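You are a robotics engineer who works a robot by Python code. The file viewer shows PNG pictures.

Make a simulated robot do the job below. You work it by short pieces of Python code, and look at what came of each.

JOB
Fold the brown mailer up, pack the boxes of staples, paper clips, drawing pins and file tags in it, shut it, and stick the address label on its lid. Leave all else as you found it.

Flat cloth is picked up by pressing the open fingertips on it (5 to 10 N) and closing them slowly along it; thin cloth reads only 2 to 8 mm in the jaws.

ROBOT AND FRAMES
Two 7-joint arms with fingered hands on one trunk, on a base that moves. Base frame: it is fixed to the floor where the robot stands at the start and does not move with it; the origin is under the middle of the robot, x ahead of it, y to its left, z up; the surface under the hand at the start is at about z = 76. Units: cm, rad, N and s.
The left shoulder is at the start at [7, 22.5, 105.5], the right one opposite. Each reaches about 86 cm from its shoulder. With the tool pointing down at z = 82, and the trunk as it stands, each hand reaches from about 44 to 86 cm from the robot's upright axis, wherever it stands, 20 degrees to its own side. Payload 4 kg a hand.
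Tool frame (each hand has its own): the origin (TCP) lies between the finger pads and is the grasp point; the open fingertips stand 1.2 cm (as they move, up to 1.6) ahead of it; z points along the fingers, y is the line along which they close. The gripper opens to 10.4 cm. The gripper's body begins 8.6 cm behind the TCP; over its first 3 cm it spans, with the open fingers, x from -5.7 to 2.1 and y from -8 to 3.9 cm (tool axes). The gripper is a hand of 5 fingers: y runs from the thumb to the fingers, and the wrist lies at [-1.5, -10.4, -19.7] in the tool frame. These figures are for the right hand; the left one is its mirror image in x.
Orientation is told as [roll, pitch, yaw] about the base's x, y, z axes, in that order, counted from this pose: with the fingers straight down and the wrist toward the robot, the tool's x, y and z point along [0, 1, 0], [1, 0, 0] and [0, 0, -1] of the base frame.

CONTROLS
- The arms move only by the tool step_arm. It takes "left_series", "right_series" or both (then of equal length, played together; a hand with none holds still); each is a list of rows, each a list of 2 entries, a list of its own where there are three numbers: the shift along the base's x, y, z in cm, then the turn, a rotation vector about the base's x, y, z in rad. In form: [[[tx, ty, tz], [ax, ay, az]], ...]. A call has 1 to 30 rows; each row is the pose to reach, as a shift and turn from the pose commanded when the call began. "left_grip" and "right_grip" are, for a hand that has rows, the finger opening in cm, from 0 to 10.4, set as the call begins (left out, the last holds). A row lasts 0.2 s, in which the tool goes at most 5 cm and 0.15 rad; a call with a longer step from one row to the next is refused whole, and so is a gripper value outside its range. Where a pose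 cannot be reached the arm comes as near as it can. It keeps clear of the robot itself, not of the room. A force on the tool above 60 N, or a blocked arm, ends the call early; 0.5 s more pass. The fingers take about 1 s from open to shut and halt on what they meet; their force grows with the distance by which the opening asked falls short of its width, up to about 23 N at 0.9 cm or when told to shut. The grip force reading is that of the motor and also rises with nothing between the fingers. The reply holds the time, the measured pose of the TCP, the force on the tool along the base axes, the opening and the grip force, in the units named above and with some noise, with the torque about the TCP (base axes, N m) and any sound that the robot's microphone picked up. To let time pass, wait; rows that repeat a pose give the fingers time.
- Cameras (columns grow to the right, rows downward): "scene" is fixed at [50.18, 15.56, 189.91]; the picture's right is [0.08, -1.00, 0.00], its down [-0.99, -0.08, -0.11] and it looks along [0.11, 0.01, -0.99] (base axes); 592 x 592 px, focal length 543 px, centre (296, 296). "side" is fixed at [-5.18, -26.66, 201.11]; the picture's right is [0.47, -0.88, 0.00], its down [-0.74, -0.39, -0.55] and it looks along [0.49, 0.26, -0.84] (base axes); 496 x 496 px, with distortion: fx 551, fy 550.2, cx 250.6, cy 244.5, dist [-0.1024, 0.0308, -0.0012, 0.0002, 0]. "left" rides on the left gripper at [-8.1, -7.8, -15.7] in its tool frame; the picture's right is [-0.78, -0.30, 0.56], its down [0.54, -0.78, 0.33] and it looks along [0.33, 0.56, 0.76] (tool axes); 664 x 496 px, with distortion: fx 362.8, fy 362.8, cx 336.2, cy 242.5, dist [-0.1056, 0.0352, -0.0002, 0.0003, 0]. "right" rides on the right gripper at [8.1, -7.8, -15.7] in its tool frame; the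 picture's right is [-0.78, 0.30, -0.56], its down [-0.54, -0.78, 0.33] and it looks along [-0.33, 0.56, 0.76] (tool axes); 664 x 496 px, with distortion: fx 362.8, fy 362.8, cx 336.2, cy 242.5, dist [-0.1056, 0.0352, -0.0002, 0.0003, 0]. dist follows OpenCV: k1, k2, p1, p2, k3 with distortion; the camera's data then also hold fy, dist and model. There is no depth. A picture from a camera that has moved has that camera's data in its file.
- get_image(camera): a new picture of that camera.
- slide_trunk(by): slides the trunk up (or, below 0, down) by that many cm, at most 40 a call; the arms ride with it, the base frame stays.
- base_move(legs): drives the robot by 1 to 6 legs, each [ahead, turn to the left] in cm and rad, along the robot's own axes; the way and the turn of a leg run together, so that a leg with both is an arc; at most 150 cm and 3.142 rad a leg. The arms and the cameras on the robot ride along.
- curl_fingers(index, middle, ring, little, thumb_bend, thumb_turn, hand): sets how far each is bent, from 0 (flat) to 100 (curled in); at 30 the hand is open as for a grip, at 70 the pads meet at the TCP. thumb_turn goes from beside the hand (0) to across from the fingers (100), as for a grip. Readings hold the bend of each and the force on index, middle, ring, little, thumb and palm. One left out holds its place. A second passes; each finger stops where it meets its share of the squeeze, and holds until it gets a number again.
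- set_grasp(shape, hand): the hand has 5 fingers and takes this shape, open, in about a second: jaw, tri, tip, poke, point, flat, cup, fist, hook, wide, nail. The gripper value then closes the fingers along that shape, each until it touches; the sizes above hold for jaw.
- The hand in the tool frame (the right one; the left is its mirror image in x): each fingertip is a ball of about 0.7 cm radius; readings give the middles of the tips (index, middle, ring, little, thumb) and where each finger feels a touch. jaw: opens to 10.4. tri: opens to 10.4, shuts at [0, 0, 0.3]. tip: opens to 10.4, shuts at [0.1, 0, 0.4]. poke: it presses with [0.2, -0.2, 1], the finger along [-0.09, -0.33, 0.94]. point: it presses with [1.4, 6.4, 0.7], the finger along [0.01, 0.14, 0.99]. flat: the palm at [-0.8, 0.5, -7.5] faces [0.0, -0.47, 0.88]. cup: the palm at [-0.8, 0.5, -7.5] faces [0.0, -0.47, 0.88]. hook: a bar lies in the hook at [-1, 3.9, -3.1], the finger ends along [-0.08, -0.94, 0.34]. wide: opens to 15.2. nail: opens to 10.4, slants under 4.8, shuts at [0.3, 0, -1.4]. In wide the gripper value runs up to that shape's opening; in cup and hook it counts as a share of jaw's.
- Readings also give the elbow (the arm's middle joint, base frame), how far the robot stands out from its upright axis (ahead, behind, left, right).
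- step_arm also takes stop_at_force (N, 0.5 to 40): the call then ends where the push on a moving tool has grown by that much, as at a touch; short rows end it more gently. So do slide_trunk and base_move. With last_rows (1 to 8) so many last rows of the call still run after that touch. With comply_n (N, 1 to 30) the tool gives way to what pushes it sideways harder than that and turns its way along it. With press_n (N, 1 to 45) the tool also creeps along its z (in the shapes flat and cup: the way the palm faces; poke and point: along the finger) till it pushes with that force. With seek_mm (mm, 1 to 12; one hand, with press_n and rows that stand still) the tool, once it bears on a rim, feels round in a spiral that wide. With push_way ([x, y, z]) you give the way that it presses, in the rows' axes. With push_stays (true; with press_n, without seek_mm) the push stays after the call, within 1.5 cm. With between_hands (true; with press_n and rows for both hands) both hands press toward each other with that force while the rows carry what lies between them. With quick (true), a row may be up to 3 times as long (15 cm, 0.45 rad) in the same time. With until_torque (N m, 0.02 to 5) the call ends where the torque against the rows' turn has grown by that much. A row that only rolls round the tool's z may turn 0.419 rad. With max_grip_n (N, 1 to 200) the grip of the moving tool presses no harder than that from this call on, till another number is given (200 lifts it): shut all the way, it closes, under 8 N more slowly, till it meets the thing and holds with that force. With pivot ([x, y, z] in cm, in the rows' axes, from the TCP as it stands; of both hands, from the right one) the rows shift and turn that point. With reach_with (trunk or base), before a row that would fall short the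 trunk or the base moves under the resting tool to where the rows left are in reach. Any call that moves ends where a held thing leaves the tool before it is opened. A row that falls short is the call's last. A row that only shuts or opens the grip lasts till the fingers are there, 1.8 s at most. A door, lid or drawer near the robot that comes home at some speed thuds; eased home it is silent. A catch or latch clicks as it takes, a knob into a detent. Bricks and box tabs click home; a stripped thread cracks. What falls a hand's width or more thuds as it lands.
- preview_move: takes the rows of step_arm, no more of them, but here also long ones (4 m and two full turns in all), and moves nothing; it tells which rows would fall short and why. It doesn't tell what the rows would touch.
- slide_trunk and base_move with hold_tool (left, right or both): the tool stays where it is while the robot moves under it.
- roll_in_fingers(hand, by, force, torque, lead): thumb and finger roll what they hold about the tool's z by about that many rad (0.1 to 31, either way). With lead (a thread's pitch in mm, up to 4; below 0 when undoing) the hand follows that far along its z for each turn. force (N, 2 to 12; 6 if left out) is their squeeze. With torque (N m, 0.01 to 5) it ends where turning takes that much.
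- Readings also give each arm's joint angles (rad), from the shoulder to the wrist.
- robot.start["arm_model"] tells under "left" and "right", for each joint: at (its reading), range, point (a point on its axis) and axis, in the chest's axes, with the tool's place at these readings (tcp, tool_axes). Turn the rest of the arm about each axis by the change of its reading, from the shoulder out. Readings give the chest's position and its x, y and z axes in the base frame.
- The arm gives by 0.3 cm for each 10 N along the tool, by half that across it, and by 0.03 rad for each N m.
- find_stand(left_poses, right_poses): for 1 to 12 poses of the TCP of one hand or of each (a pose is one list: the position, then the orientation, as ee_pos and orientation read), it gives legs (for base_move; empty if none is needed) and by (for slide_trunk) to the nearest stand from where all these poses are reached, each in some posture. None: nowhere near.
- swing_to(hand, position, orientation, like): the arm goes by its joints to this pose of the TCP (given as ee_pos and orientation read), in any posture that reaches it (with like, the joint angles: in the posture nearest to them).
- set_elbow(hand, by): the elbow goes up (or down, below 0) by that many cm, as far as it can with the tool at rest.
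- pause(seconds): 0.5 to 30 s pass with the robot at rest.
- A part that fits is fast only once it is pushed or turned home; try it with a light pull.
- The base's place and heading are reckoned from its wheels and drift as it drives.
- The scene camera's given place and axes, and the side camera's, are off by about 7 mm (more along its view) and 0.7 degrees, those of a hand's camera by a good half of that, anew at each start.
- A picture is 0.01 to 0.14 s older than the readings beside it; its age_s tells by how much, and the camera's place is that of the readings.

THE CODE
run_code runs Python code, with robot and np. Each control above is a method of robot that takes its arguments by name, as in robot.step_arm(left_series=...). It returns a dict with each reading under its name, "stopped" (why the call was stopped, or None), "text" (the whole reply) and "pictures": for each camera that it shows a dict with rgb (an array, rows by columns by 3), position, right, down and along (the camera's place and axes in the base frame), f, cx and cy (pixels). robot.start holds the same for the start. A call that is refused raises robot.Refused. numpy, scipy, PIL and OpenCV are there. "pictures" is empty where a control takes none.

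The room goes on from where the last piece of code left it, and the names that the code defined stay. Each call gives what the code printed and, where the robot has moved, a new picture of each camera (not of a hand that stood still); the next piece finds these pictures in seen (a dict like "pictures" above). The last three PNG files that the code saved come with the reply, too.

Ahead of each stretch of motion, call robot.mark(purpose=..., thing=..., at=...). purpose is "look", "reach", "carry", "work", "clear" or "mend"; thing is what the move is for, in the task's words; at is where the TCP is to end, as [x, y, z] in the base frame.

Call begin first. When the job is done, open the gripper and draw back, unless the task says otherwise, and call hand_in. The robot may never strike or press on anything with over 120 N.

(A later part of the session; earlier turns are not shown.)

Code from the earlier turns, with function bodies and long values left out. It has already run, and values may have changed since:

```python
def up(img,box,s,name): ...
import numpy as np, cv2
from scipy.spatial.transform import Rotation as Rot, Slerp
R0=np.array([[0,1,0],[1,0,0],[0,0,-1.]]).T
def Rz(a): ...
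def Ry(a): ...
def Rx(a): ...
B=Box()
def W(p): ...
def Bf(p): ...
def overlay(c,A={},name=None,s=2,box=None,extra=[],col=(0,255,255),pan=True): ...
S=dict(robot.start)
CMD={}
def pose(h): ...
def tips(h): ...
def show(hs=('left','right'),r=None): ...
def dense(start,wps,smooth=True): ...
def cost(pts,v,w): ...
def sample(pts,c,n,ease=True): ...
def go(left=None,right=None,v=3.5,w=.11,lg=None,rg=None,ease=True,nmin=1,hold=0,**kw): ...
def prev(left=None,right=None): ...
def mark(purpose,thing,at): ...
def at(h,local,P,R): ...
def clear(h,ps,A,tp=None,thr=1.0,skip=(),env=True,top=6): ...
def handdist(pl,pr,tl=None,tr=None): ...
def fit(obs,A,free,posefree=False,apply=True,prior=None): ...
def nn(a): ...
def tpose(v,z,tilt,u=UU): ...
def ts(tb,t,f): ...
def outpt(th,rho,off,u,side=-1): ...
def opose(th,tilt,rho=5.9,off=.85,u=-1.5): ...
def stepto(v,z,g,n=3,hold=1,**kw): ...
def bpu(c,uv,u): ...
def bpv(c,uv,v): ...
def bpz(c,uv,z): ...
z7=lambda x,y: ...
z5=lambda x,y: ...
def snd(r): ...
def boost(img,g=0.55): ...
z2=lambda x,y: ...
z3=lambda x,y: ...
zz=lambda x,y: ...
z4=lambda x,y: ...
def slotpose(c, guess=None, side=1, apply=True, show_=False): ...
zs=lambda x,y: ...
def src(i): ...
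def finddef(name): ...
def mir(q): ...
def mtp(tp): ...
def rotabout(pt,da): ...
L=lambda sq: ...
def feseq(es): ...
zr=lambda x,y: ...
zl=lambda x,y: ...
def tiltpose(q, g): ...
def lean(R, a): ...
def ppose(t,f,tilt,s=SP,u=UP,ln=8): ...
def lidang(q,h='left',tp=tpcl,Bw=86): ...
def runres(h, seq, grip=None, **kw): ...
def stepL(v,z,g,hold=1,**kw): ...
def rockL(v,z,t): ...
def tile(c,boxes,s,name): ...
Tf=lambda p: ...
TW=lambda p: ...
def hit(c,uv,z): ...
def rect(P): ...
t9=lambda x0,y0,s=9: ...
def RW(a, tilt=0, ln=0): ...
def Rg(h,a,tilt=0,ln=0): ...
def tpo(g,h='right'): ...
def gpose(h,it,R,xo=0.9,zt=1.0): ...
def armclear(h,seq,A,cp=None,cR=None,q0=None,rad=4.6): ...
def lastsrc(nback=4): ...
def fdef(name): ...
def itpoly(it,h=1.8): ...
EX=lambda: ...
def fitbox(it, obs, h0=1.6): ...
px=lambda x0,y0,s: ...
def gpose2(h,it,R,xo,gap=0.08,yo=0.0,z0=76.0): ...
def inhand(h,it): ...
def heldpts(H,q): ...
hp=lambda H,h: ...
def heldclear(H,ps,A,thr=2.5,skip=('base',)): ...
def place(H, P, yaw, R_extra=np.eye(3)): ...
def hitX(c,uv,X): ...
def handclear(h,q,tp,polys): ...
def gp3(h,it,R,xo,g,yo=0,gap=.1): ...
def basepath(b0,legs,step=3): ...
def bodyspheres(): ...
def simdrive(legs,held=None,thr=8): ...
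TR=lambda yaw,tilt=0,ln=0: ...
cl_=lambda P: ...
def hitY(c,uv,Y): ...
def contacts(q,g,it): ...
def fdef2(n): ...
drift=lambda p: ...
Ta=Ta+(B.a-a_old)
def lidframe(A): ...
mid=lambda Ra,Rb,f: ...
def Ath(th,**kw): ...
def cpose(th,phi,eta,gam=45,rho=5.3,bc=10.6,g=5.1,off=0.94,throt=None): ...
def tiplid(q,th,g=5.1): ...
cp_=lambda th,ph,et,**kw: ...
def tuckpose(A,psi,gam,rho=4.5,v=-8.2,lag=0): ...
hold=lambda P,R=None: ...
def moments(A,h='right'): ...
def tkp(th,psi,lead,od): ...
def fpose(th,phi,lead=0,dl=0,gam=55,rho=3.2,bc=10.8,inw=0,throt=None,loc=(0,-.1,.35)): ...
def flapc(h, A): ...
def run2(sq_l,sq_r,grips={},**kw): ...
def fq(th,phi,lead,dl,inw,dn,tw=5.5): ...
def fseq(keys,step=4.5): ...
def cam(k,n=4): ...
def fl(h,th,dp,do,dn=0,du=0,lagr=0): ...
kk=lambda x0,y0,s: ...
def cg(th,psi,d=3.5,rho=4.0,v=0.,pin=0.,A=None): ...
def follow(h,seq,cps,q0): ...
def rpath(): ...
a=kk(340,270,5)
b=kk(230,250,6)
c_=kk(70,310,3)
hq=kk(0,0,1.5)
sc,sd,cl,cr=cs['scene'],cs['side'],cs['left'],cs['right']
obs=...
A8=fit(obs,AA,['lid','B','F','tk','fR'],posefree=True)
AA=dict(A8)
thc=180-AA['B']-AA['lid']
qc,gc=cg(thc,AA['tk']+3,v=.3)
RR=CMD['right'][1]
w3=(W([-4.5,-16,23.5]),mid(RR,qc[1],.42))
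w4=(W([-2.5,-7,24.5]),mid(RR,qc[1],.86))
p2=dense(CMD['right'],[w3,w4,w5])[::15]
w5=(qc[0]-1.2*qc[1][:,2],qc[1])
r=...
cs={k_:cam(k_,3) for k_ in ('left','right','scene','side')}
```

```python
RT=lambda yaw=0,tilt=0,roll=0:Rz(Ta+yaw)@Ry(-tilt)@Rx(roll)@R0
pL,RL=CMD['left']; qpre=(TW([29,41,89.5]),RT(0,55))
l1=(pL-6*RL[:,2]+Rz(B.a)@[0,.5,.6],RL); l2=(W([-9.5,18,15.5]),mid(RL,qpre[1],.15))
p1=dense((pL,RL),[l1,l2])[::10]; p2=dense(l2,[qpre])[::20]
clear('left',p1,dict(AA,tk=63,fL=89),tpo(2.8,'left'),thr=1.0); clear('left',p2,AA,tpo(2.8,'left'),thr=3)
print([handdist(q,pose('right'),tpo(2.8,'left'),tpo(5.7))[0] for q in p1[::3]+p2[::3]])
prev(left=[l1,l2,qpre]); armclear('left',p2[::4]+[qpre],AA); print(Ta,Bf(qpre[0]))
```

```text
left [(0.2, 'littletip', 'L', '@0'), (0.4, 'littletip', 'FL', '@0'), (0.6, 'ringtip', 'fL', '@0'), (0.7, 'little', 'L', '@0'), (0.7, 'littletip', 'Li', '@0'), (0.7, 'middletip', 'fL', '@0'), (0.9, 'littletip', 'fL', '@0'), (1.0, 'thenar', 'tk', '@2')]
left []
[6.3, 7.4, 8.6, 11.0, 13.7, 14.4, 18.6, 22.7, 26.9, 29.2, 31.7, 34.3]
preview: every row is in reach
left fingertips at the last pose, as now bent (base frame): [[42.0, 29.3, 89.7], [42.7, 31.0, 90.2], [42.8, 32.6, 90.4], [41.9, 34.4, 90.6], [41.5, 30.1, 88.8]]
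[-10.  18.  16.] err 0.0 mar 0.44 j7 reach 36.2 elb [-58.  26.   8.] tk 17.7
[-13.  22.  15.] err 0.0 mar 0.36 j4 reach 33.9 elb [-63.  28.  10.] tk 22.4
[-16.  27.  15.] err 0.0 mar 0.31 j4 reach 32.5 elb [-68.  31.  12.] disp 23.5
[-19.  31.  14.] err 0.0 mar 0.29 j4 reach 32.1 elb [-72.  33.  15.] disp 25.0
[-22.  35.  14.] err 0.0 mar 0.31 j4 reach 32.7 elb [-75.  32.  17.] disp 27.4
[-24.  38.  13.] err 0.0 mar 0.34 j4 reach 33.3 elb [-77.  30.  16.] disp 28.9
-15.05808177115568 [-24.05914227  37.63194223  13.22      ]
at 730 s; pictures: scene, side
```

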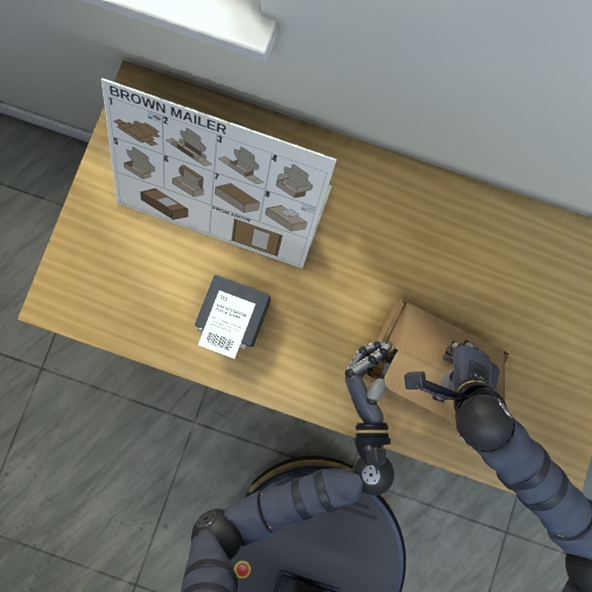

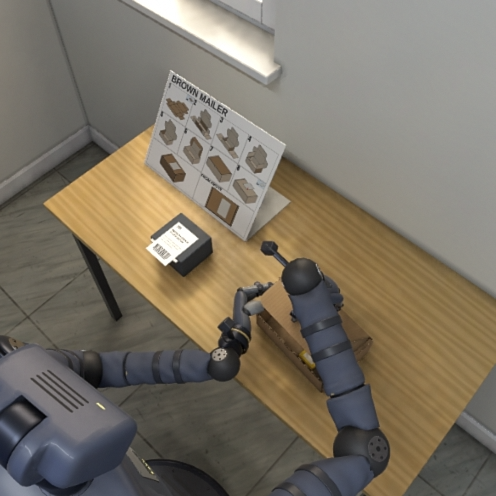

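```python
l0=(pL+[0,0,.2],RL); l1=(pL-6*RL[:,2]+Rz(B.a)@[0,.5,.8],RL)
d=dense(l0,[l1,l2]); s1=sample(d,cost(d,2.4,.09),6,False); d=dense(l2,[qpre]); c2=cost(d,3.6,.12); s2=sample(d,c2,int(np.ceil(c2[-1])),False)
s1=[l0,l0,(l0[0]-.8*RL[:,2]+[0,0,.1],RL)]+s1
mark('clear','left side flap of the mailer',qpre[0])
r=runres('left',s1+s2,grip=2.8,quiet=True); show(); print(snd(r),S.get('right_touch'))
cs={k_:cam(k_,3) for k_ in ('left','right','scene','side')}
overlay(cs['right'],AA,'c.png',1.5)
```

```text
left box [-24.22  37.64  13.57] rpy [  0.3 -54.8   6.8] err [-0.16  0.    0.35] F(box) [ 0.2 -0.1  0.4] w 2.81 ff [0.0, 0.0, 0.0, 0.0, 0.1, 0.1] q [-0.39  1.63 -0.67  2.18 -1.29 -1.18  2.53]
right box [-2.77  0.16 17.92] rpy [ 0.2 14.3  0.1] err [-0.    0.01 -0.01] F(box) [ 1.5 -0.7  1.1] w 5.19 ff [0.3, 0.7, 0.4, 0.0, 0.2, 0.0] q [ 1.24  0.23 -1.11  1.46  0.81 -1.74  1.15]
t 734.8 stopped: None
[] [None, [-1.04, 3.36, 1.22], [-3.12, 2.7, 0.92], None, [-0.08, -3.14, 0.92]]
at 735 s; pictures: scene, right, left, side, c.png
```

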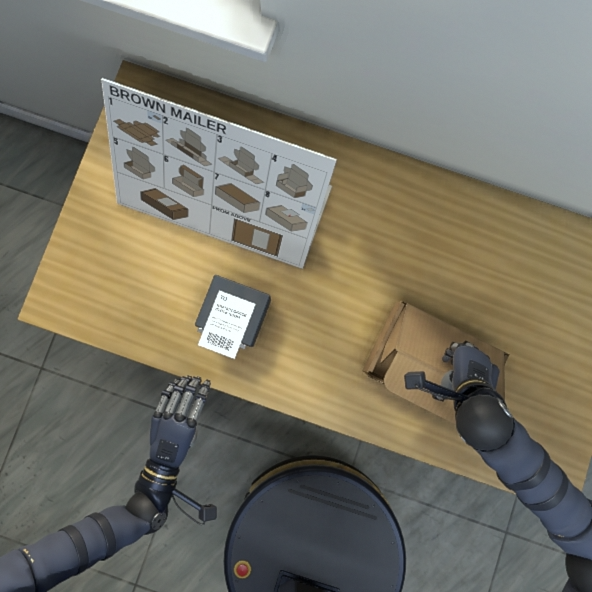

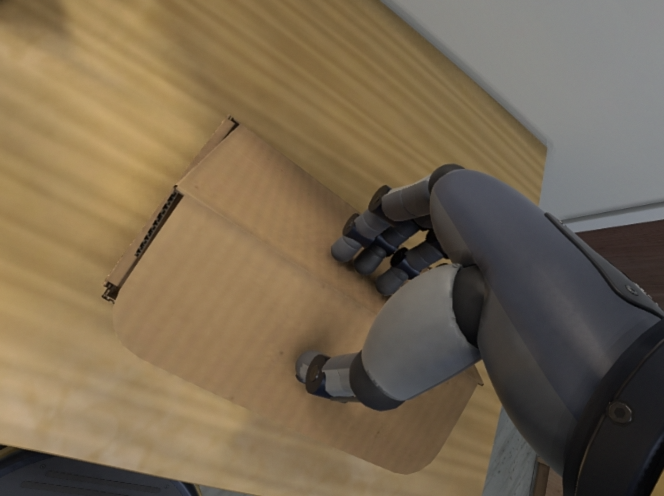

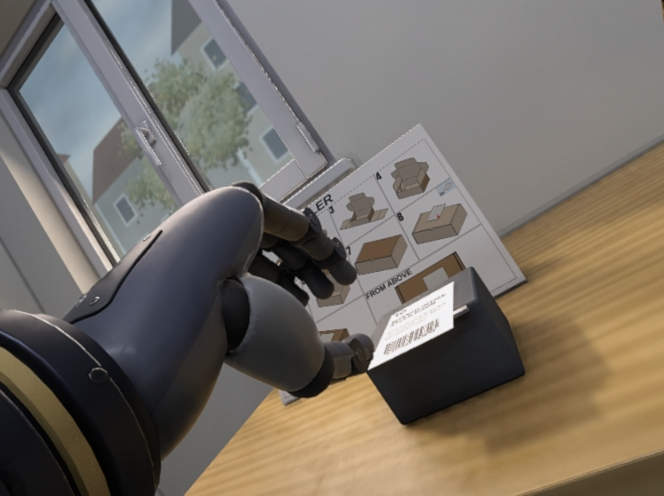

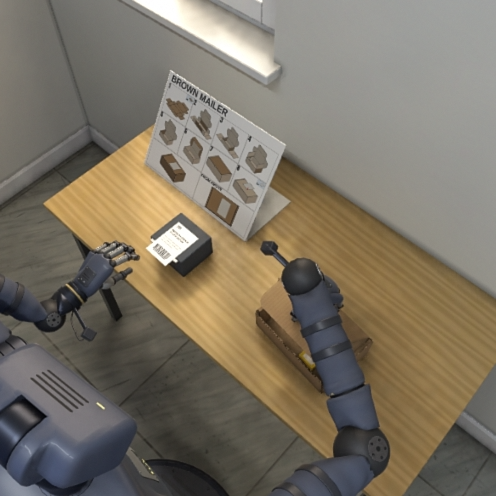

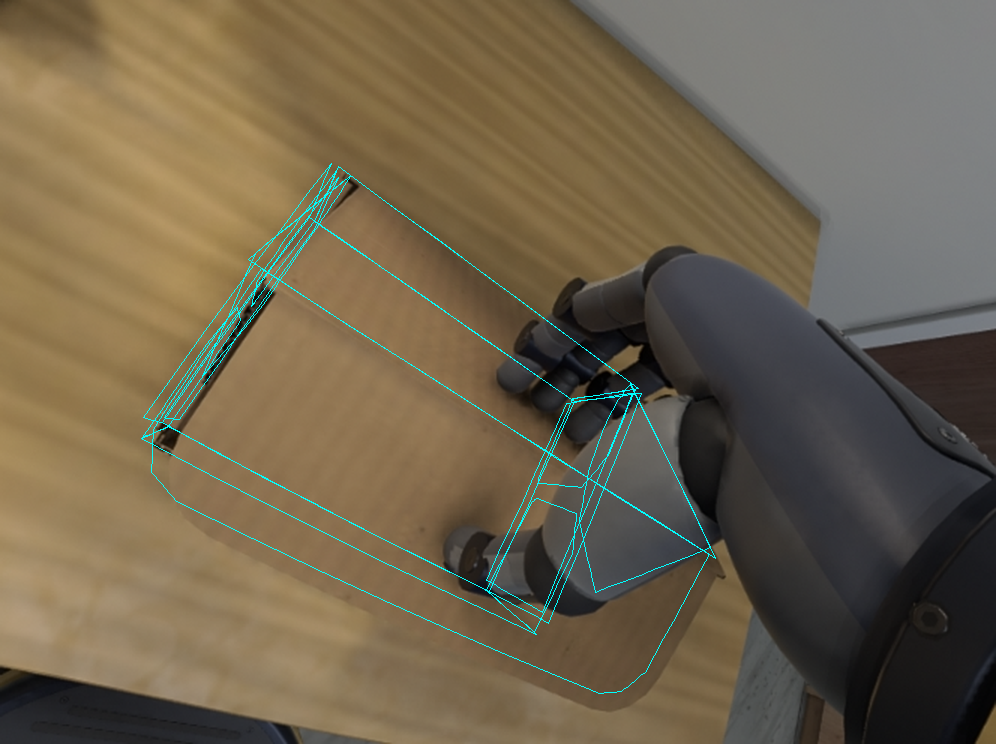

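```python
up(boost(cs['right']['rgb'],.75),(80,100,280,380),4,'a.png'); up(boost(cs['right']['rgb'],.75),(330,330,520,496),5,'b.png')
p,R=pose('right'); print([None if t is None else np.round(Bf(p+R@np.array(t)),2).tolist() for t in S['right_touch']]); print(np.round([Bf(x) for x in tips('right')],2))
o,eb,ea=lidframe(AA)
for t in S['right_touch']:
    if t is not None: X=Bf(p+R@np.array(t))-o; print('b',round(X@eb-14.75,2),'a',round(X@ea,2))
```

```text
[None, [0.19, -0.87, 15.9], [-0.38, -2.95, 16.35], None, [-6.04, 0.08, 17.81]]
[[ 0.22  0.71 16.77]
 [ 0.44 -0.88 16.71]
 [-0.19 -2.49 17.17]
 [ 0.44 -4.15 18.44]
 [-6.21  0.13 18.48]]
b -3.54 a 0.02
b -2.83 a 0.13
b 2.08 a 3.29
at 735 s; pictures: a.png, b.png
```

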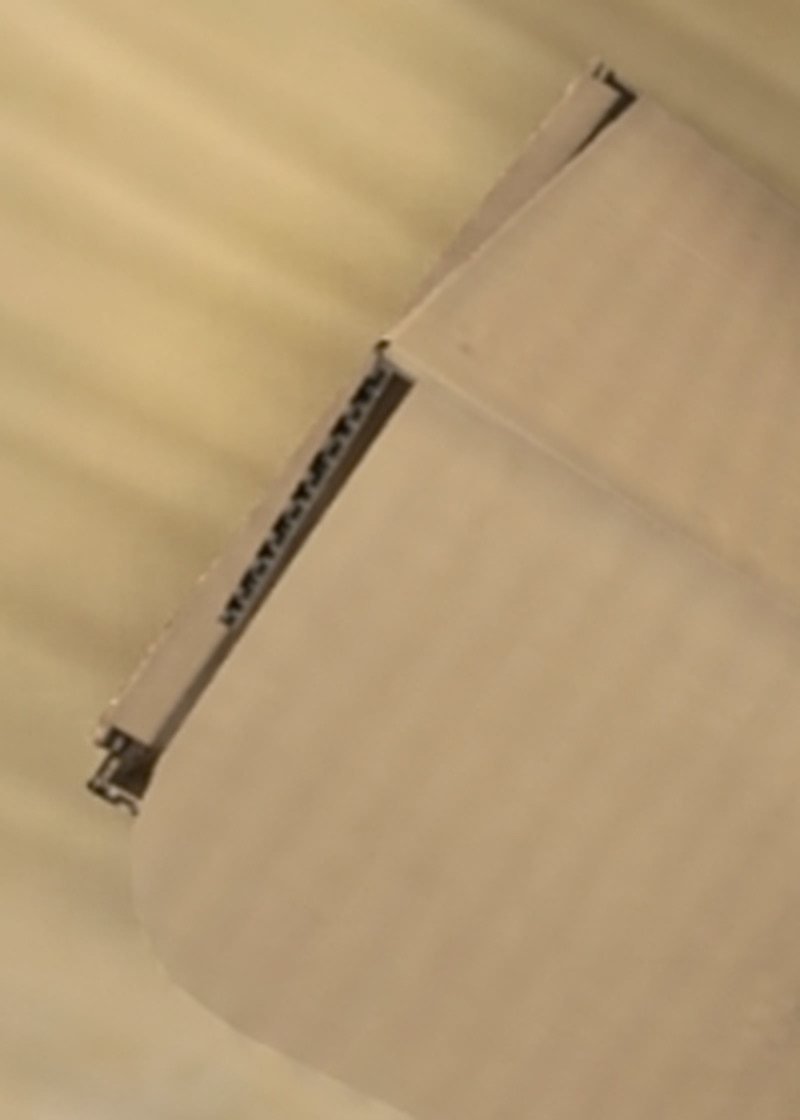

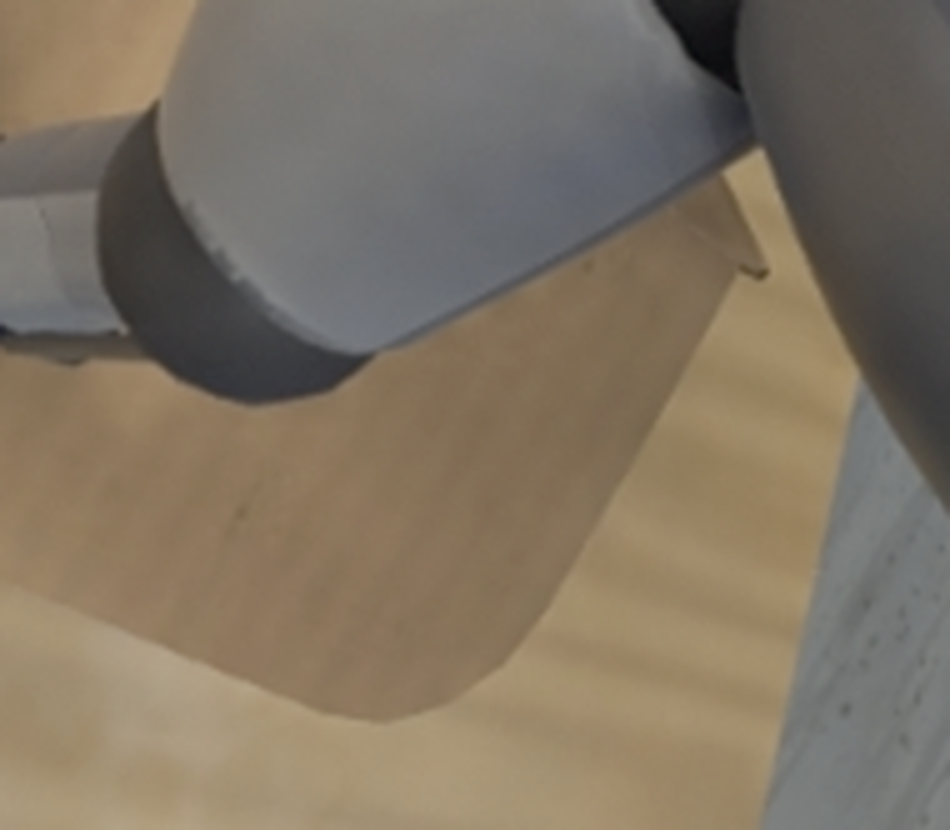

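```python
a=kk(80,100,4); b=kk(330,330,5); cr=cs['right']
obs=[(cr,a(636,94),'lid',1),(cr,a(382,345),'lid',2),(cr,a(100,738),'L',3),(cr,a(598,66),'L',2),(cr,a(92,788),'F',2),(cr,a(229,624),'fL',5),(cr,a(300,1063),'tk',(3,4)),(cr,a(410,1116),'tk',(3,4)),
     (cr,b(766,273),'lid',3),(cr,b(10,588),'tk',(3,4)),(cr,b(250,683),'tk',(3,4))]
ob,ab=B.o.copy(),B.a
A9=fit(obs,AA,['lid','F','tk','fL'],posefree=True); print(180-A9['B']-A9['lid'])
o,eb,ea=lidframe(A9); ps=np.radians(A9['tk']); e=eb*np.cos(ps)+ea*np.sin(ps); n=-eb*np.sin(ps)+ea*np.cos(ps)
for i,t in enumerate(S['right_touch']):
    if t is not None: X=Bf(p+R@np.array(t))-o-14.75*eb; print(i,np.round([X@eb,X@ea] if i<4 else [X@e,X@n],2))
for i,x in enumerate(tips('right')): X=Bf(x)-o-14.75*eb; print('tip',i,np.round([X@eb,X@ea] if i<4 else [X@e,X@n],2))
overlay(cr,A9,'a.png',1.5); overlay(cs['side'],A9,'b.png',6,box=(230,250,390,410))
```

```text
{'lid': 44.2, 'F': 84.8, 'tk': 52.1, 'fL': 88.5} pose [-0.25 -0.72 -0.65] res(mm) [ 2.   0.8  0.5  0.1 -0.8  0.2 -0.7  0.1  0.1  0.   0.1 -0.1 -0.  -0.
 -1.5 -1.2 -0.3  0.3]
46.740598855123395
1 [-3.71 -0.24]
2 [-3.02 -0.16]
4 [3.56 0.3 ]
tip 0 [-3.09 -0.85]
tip 1 [-3.31 -0.98]
tip 2 [-2.55 -0.85]
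tip 3 [-2.06 -2.19]
tip 4 [ 3.66 -0.38]
at 735 s; pictures: a.png, b.png
```

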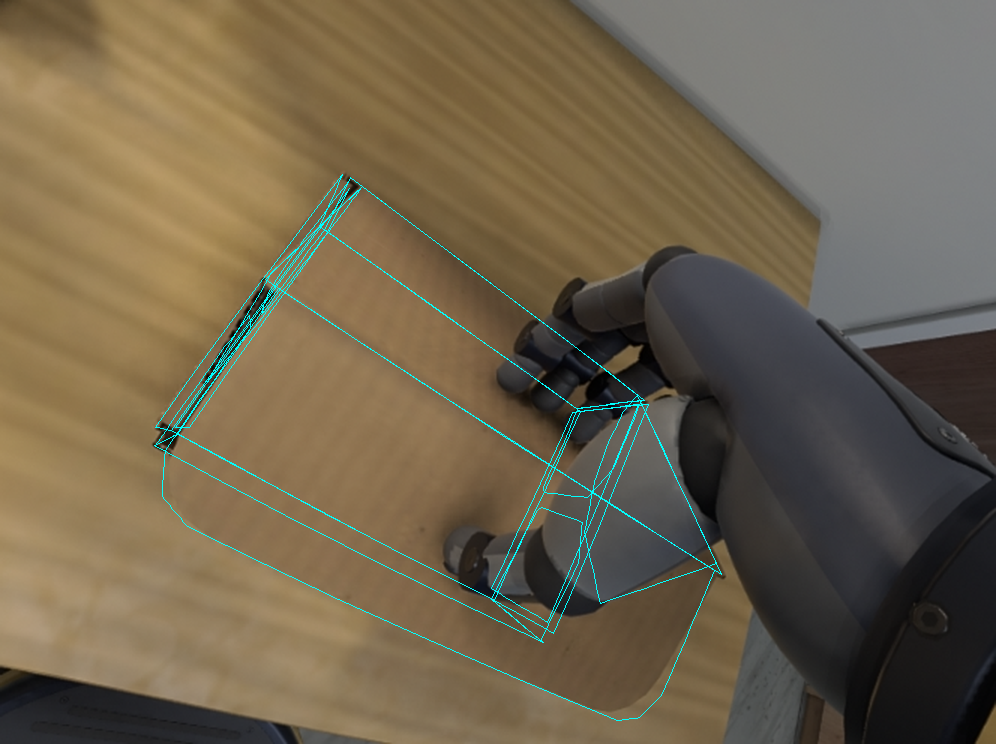

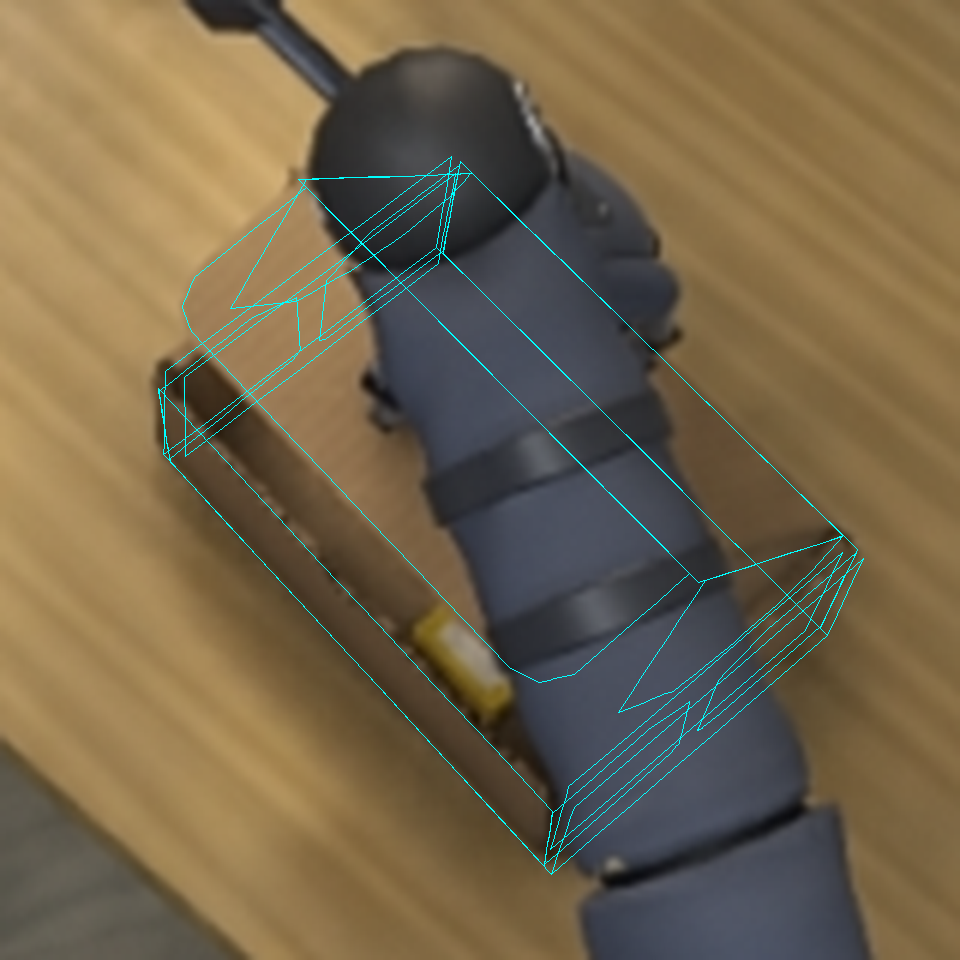

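```python
AA=dict(A9,tk=60); vR=Bf(pose('right')[0])[1]
def cg2(th,psi,rho,g,fa=.85):
    o,eb,ea=lidframe(Ath(th)); c=o+14.75*eb+[0,vR,0]; p=np.radians(psi)
    tb,ta=rho*np.cos(p)+.88*np.sin(p),rho*np.sin(p)-.88*np.cos(p); d=np.sqrt((g+1.6)**2-(ta+fa)**2)-tb
    Tc=c+tb*eb+ta*ea; Fc=c-d*eb-fa*ea; y=(Fc-Tc)/(g+1.6); x=np.array([0,1.,0]); R=Rz(B.a)@np.c_[x,y,np.cross(x,y)]
    return at('right',[0,-.05,.39],W((Fc+Tc)/2),R),d
def pq(q): return np.round(Bf(q[0]),2),round(float(Rot.from_matrix(Rz(-B.a)@q[1]@R0.T).as_euler('xyz',degrees=True)[1]),1)
print(pq(cg2(46.7,60,3.65,5.25)[0]),pq(pose('right')))
k1=[(46.4,66,3.6),(45.8,72,3.57),(45,78,3.54),(44,84,3.5)]; k2=[(42.5,90,3.47),(40.5,95,3.44),(38.2,99,3.42),(36,103,3.4)]
s1=[cg2(*k_,4.65) for k_ in k1]; s2=[cg2(*k_,3.9) for k_ in k2]
for q,d in s1+s2: print(pq(q),round(d,2))
s1=[q for q,d in s1]; s2=[q for q,d in s2]
mark('work','tuck flap of the mailer',s2[-1][0])
r=runres('right',s1,grip=4.65,quiet=True,max_grip_n=9); show(['right']); print(S.get('right_touch'),S['right_fingertips']); moments(Ath(44,tk=84))
cs={k_:cam(k_,2) for k_ in ('right','scene','side')}
overlay(cs['right'],Ath(44,tk=84),'a.png',1.5)
```

```text
(array([-2.59,  0.86, 17.91]), 15.3) (array([-2.53,  0.86, 17.92]), 14.3)
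(array([-2.84,  0.86, 17.88]), 9.2) 2.71
(array([-2.85,  0.86, 17.52]), 6.3) 2.88
(array([-2.86,  0.86, 17.13]), 3.6) 3.09
(array([-2.85,  0.86, 16.69]), 1.3) 3.35
(array([-3.35,  0.86, 16.54]), -9.3) 2.52
(array([-3.45,  0.86, 15.94]), -11.8) 2.78
(array([-3.59,  0.86, 15.34]), -14.3) 3.01
(array([-3.67,  0.86, 14.75]), -16.5) 3.26
right box [-2.99  0.93 17.  ] rpy [0.1 1.1 0.1] err [-0.13  0.08  0.31] F(box) [-1.1 -0.8  2.7] w 4.18 ff [1.7, 0.1, 0.0, 0.1, 2.3, 0.1] q [ 1.2   0.28 -1.2   1.65  0.6  -1.7   1.29]
t 736.1 stopped: None
[[0.65, 2.17, 0.83], None, None, None, [-0.07, -2.6, 0.83]] [[0.59, 2.63, 0.34], [-1.12, 2.84, 0.37], [-2.77, 2.82, -0.03], [-4.34, 2.44, -1.18], [0.07, -2.97, 0.32]]
theta 44.0 tk 84.0 F [ 0.7 -7.6 -0.4] T [ 1.  2. -2.] {'tuck': 1.0, 'lid': 3.2, 'base': 8.6}
at 736 s; pictures: scene, right, side, a.png
```

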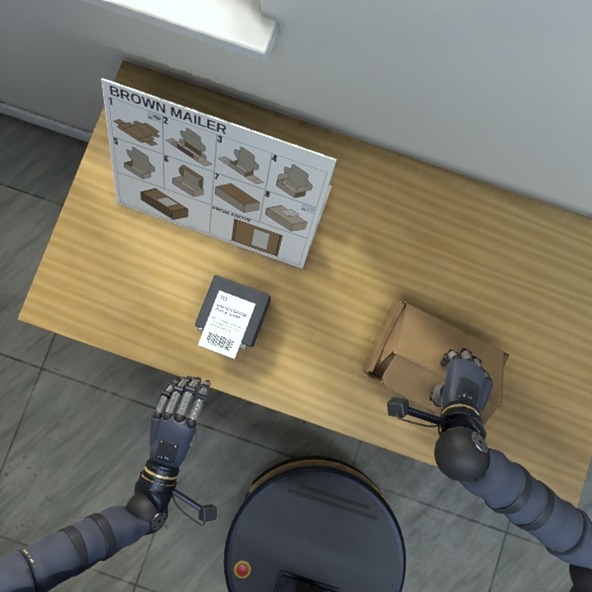

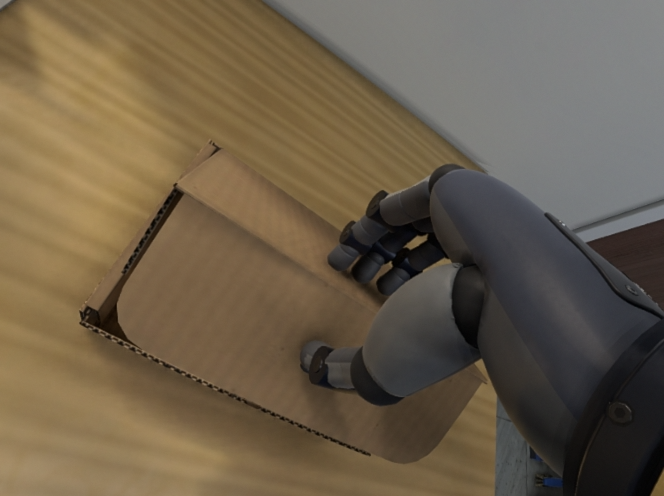

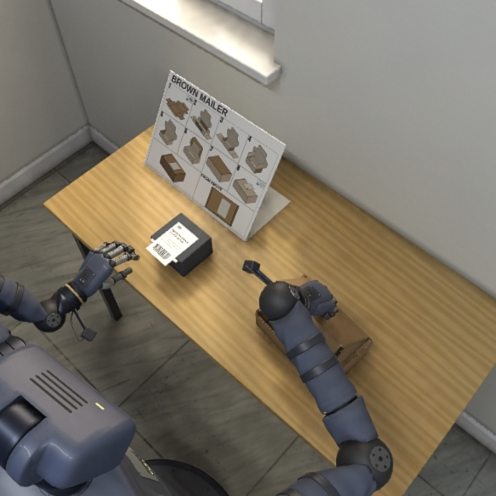

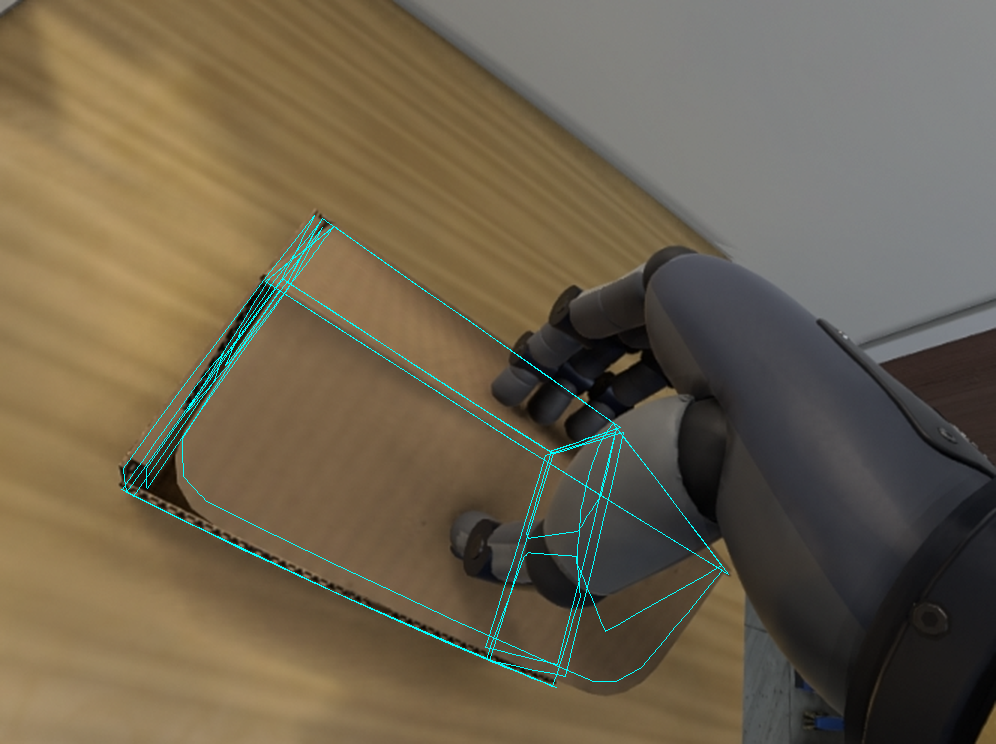

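```python
S.pop('right_mean force',None); S.pop('left_mean force',None)
def contacts(A):
    p,R=pose('right'); o,eb,ea=lidframe(A); ps=np.radians(A['tk']); e=eb*np.cos(ps)+ea*np.sin(ps); n=-eb*np.sin(ps)+ea*np.cos(ps)
    for i,x in enumerate(tips('right')): X=Bf(x)-o-14.75*eb; print('tip',i,np.round([X@eb,X@ea] if i<4 else [X@e,X@n],2),end='; ')
    print()
up(boost(cs['right']['rgb'],.75),(60,120,260,400),4,'a.png'); up(boost(cs['right']['rgb'],.75),(310,320,500,486),5,'b.png')
```

```text
at 736 s; pictures: a.png, b.png
```

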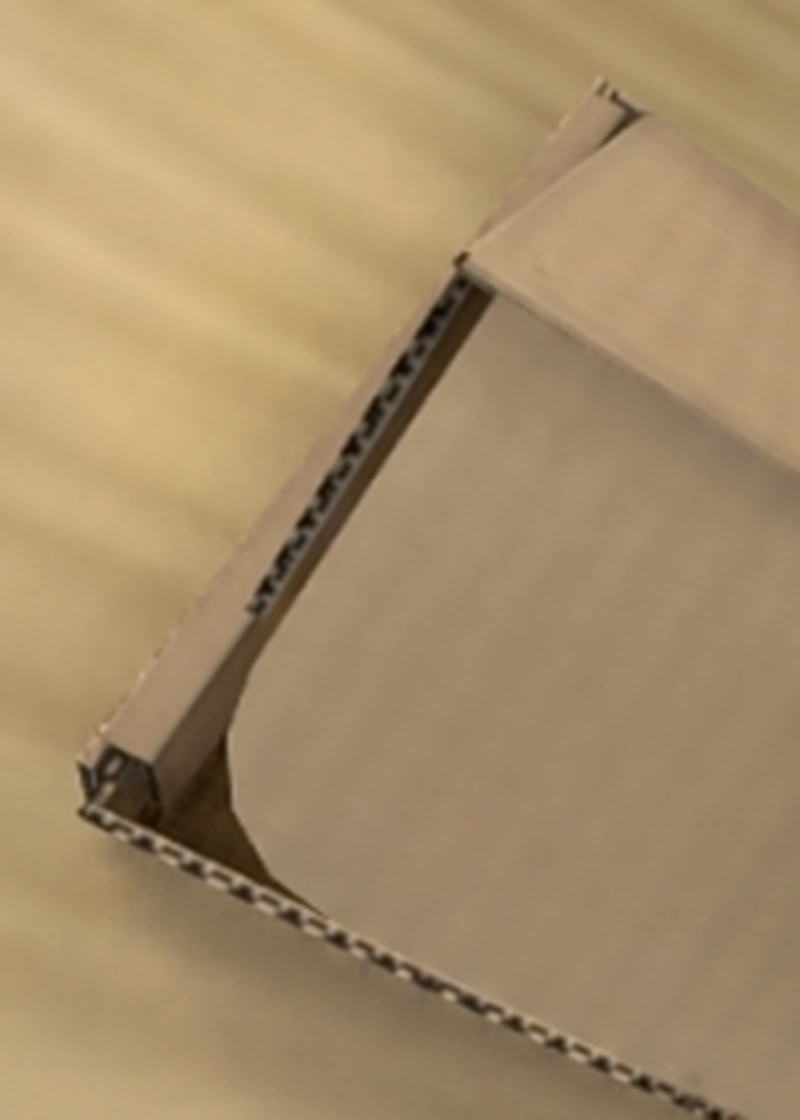

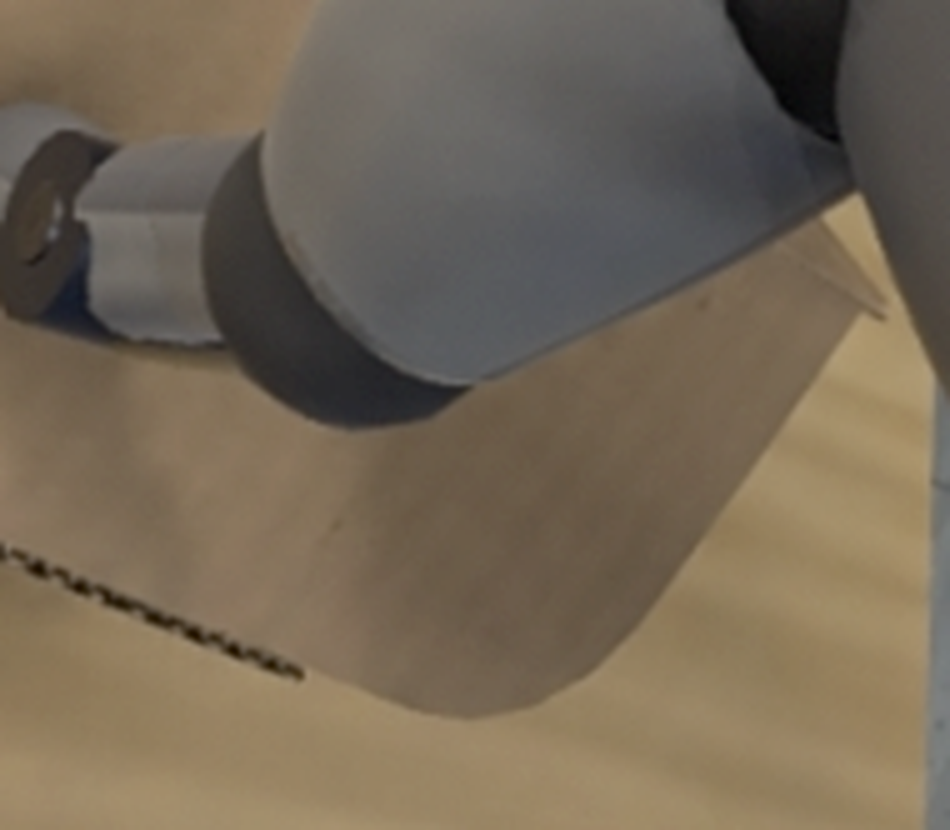

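```python
a=kk(60,120,4); b=kk(310,320,5); cr=cs['right']
obs=[(cr,a(642,116),'lid',1),(cr,a(462,260),'lid',2),(cr,a(101,748),'L',3),(cr,a(600,80),'L',2),(cr,a(86,812),'F',2),(cr,a(256,612),'fL',5),(cr,a(330,918),'tk',(3,4)),(cr,a(700,1102),'F',(2,3)),
     (cr,b(884,314),'lid',3),(cr,b(303,674),'F',3),(cr,b(370,694),'tk',(3,4)),(cr,b(720,525),'tk',(0,1)),(cr,a(360,497),'tk',(6,7))]
A10=fit(obs,Ath(44,tk=80),['lid','F','tk','fL'],posefree=True); print(180-A10['B']-A10['lid']); contacts(A10); overlay(cr,A10,'a.png',1.5)
```

```text
{'lid': 47.2, 'F': 84.9, 'tk': 71.7, 'fL': 88.5} pose [0.21 0.09 0.08] res(mm) [ 1.9 -0.2  0.5 -0.1 -1.4  1.1 -0.1  0.9  0.3 -0.3  0.1 -0.3  0.3 -0.3
 -1.3 -1.7  0.2  0.2  0.1 -0.5  0.2]
43.683470198369434
tip 0 [-2.53 -0.65]; tip 1 [-2.7  -0.77]; tip 2 [-2.42 -1.05]; tip 3 [-1.37 -1.63]; tip 4 [ 3.47 -0.55];
at 736 s; pictures: a.png
```

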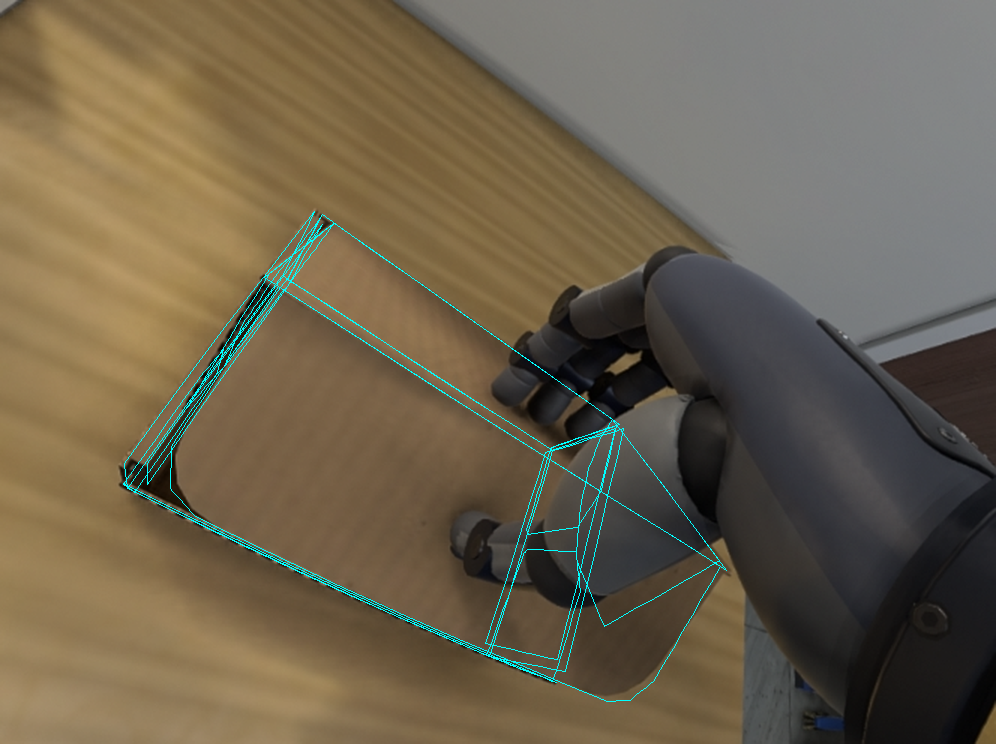

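```python
AA=dict(A10); vR=Bf(CMD['right'][0])[1]
k2=[(42.8,86,3.42),(41.5,92,3.39),(40,97,3.36),(38.2,101,3.33),(36,105,3.3)]
s2=[cg2(*k_,3.45,fa=.72) for k_ in k2]
for q,d in s2: print(pq(q),round(d,2))
print(pq(CMD['right']))
s2=[(q[0]+[0,0,-.1],q[1]) for q,d in s2]
r=runres('right',s2,grip=3.85,quiet=True); show(['right']); print(S.get('right_touch'),S['right_fingertips']); moments(Ath(36,tk=103))
cs={k_:cam(k_,2) for k_ in ('right','scene','side')}
overlay(cs['right'],Ath(36,tk=103),'a.png',1.5); contacts(Ath(36,tk=103))
```

```text
(array([-3.64,  0.77, 16.89]), -10.9) 1.87
(array([-3.65,  0.77, 16.4 ]), -13.5) 2.13
(array([-3.67,  0.77, 15.91]), -15.5) 2.4
(array([-3.73,  0.77, 15.39]), -17.2) 2.64
(array([-3.81,  0.77, 14.81]), -19.0) 2.9
(array([-3.06,  0.77, 16.69]), 1.3)
Traceback (most recent call last):
  File "code280", line 8, in <module>
    r=runres('right',s2,grip=3.85,quiet=True); show(['right']); print(S.get('right_touch'),S['right_fingertips']); moments(Ath(36,tk=103))
  File "code176", line 5, in runres
    r=run({h:seq},{h:grip} if (grip is not None and tr==0) else {},**kw)
Refused: row 1 steps farther than a row can; nothing moved
at 736 s; pictures: scene, side
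```

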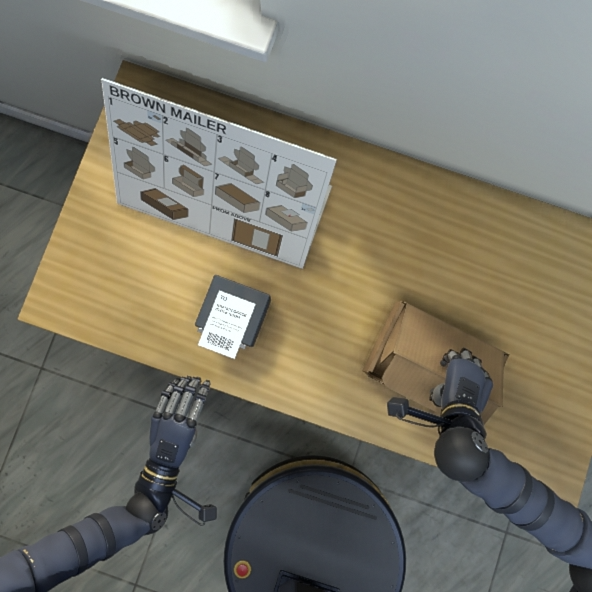

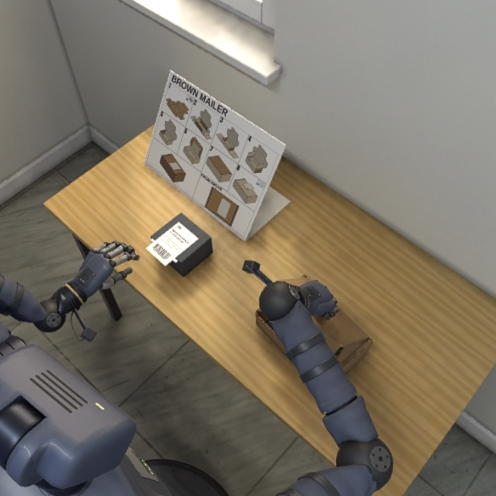

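```python
k2=[(43.2,85,3.43,3.95),(42.3,90,3.4,3.75),(41,95,3.37,3.6),(39.5,99,3.35,3.5),(37.8,102,3.32,3.42),(36,105,3.3,3.35)]
s2=[cg2(*k_,fa=.72) for k_ in k2]
for q,d in s2: print(pq(q),round(d,2))
s2=[(q[0]+[0,0,-.1],q[1]) for q,d in s2]
r=runres('right',s2,grip=3.85,quiet=True); show(['right']); print(S.get('right_touch'),S['right_fingertips']); moments(Ath(36,tk=103))
cs={k_:cam(k_,2) for k_ in ('right','scene','side')}
overlay(cs['right'],Ath(36,tk=103),'a.png',1.5); contacts(Ath(36,tk=103))
```

```text
(array([-3.28,  0.77, 16.74]), -3.8) 2.61
(array([-3.38,  0.77, 16.47]), -8.1) 2.53
(array([-3.49,  0.77, 16.1 ]), -12.0) 2.55
(array([-3.61,  0.77, 15.7 ]), -15.3) 2.6
(array([-3.76,  0.77, 15.29]), -18.0) 2.65
(array([-3.89,  0.77, 14.86]), -20.7) 2.72
right box [-4.11  0.95 15.11] rpy [  0.3 -20.7   0.2] err [-0.22  0.18  0.35] F(box) [-1.4  0.4  3.3] w 3.93 ff [0.0, 0.0, 0.0, 0.0, 3.0, 0.0] q [ 1.13  0.32 -1.41  1.85  0.15 -1.68  1.5 ]
t 737.8 stopped: None
[None, None, None, None, [-0.05, -2.28, 0.72]] [[0.65, 2.49, 0.42], [-1.16, 2.57, 0.34], [-2.71, 2.69, -0.05], [-4.35, 2.21, -1.16], [0.04, -2.67, 0.18]]
theta 36.0 tk 103.0 F [-1.4  0.4  3.3] T [-1.  8. -1.] {'tuck': 9.9, 'lid': 37.4, 'base': 26.5}
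tip 0 [-2.45 -0.83]; tip 1 [-2.44 -0.94]; tip 2 [-2.19 -1.25]; tip 3 [-1.01 -1.46]; tip 4 [ 3.13 -1.32];
at 738 s; pictures: scene, right, side, a.png
```

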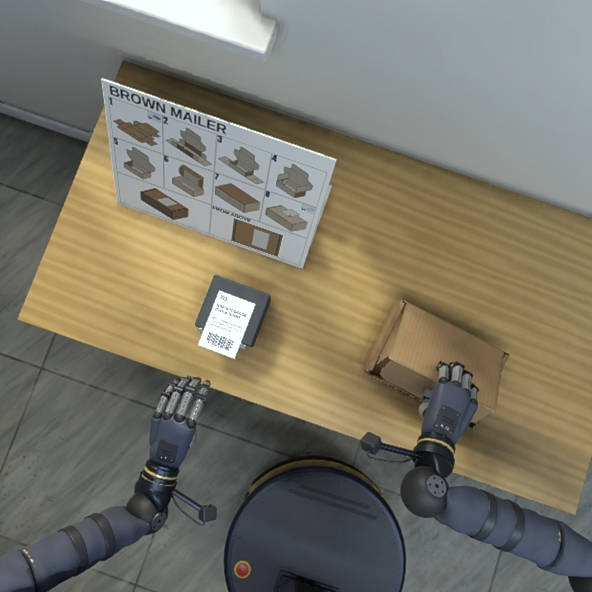

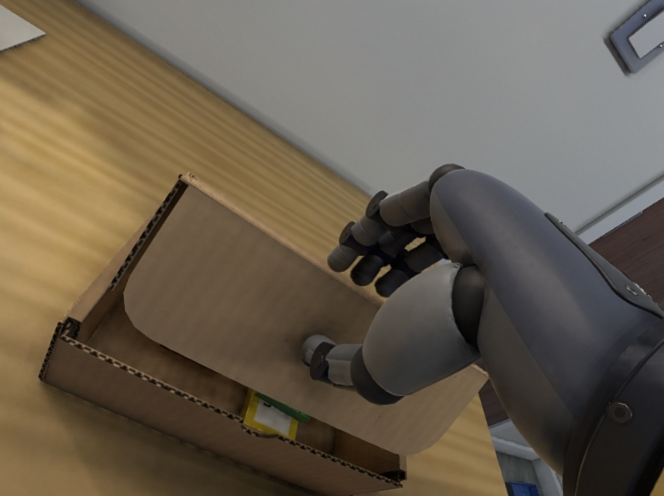

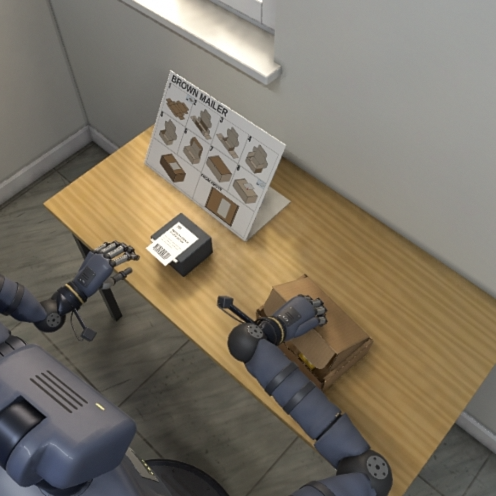

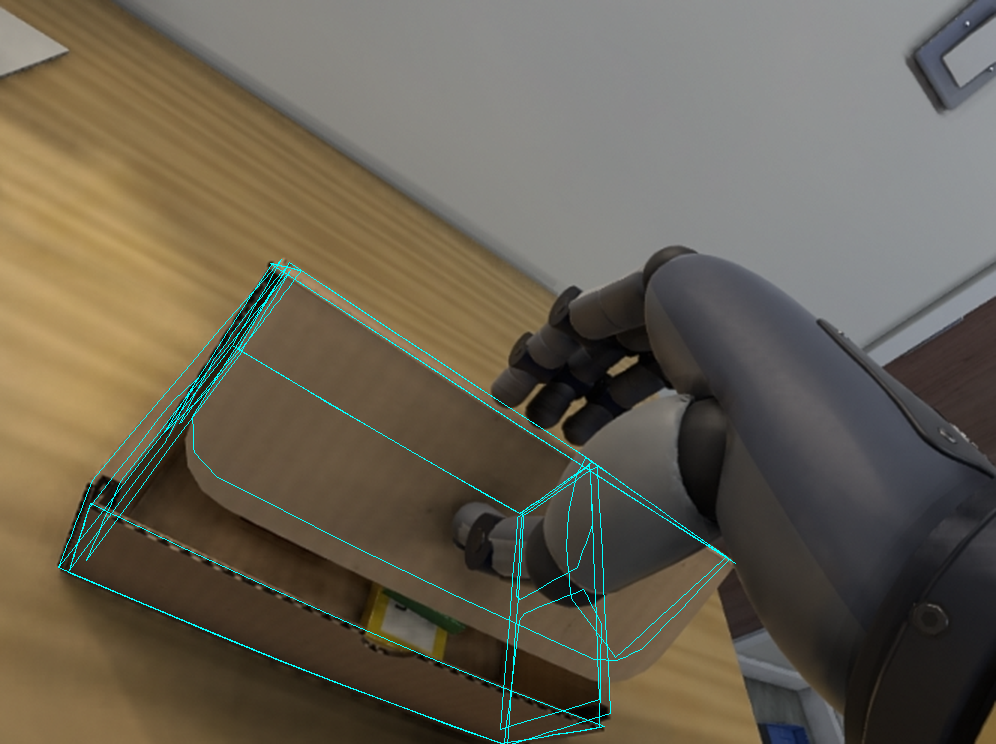

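```python
up(boost(cs['right']['rgb'],.7),(30,160,260,430),4,'a.png'); up(boost(cs['right']['rgb'],.7),(240,330,500,496),4,'b.png'); up(boost(cs['scene']['rgb'],.75),(350,280,530,460),5,'c.png')
```

```text
at 738 s; pictures: a.png, b.png, c.png
```

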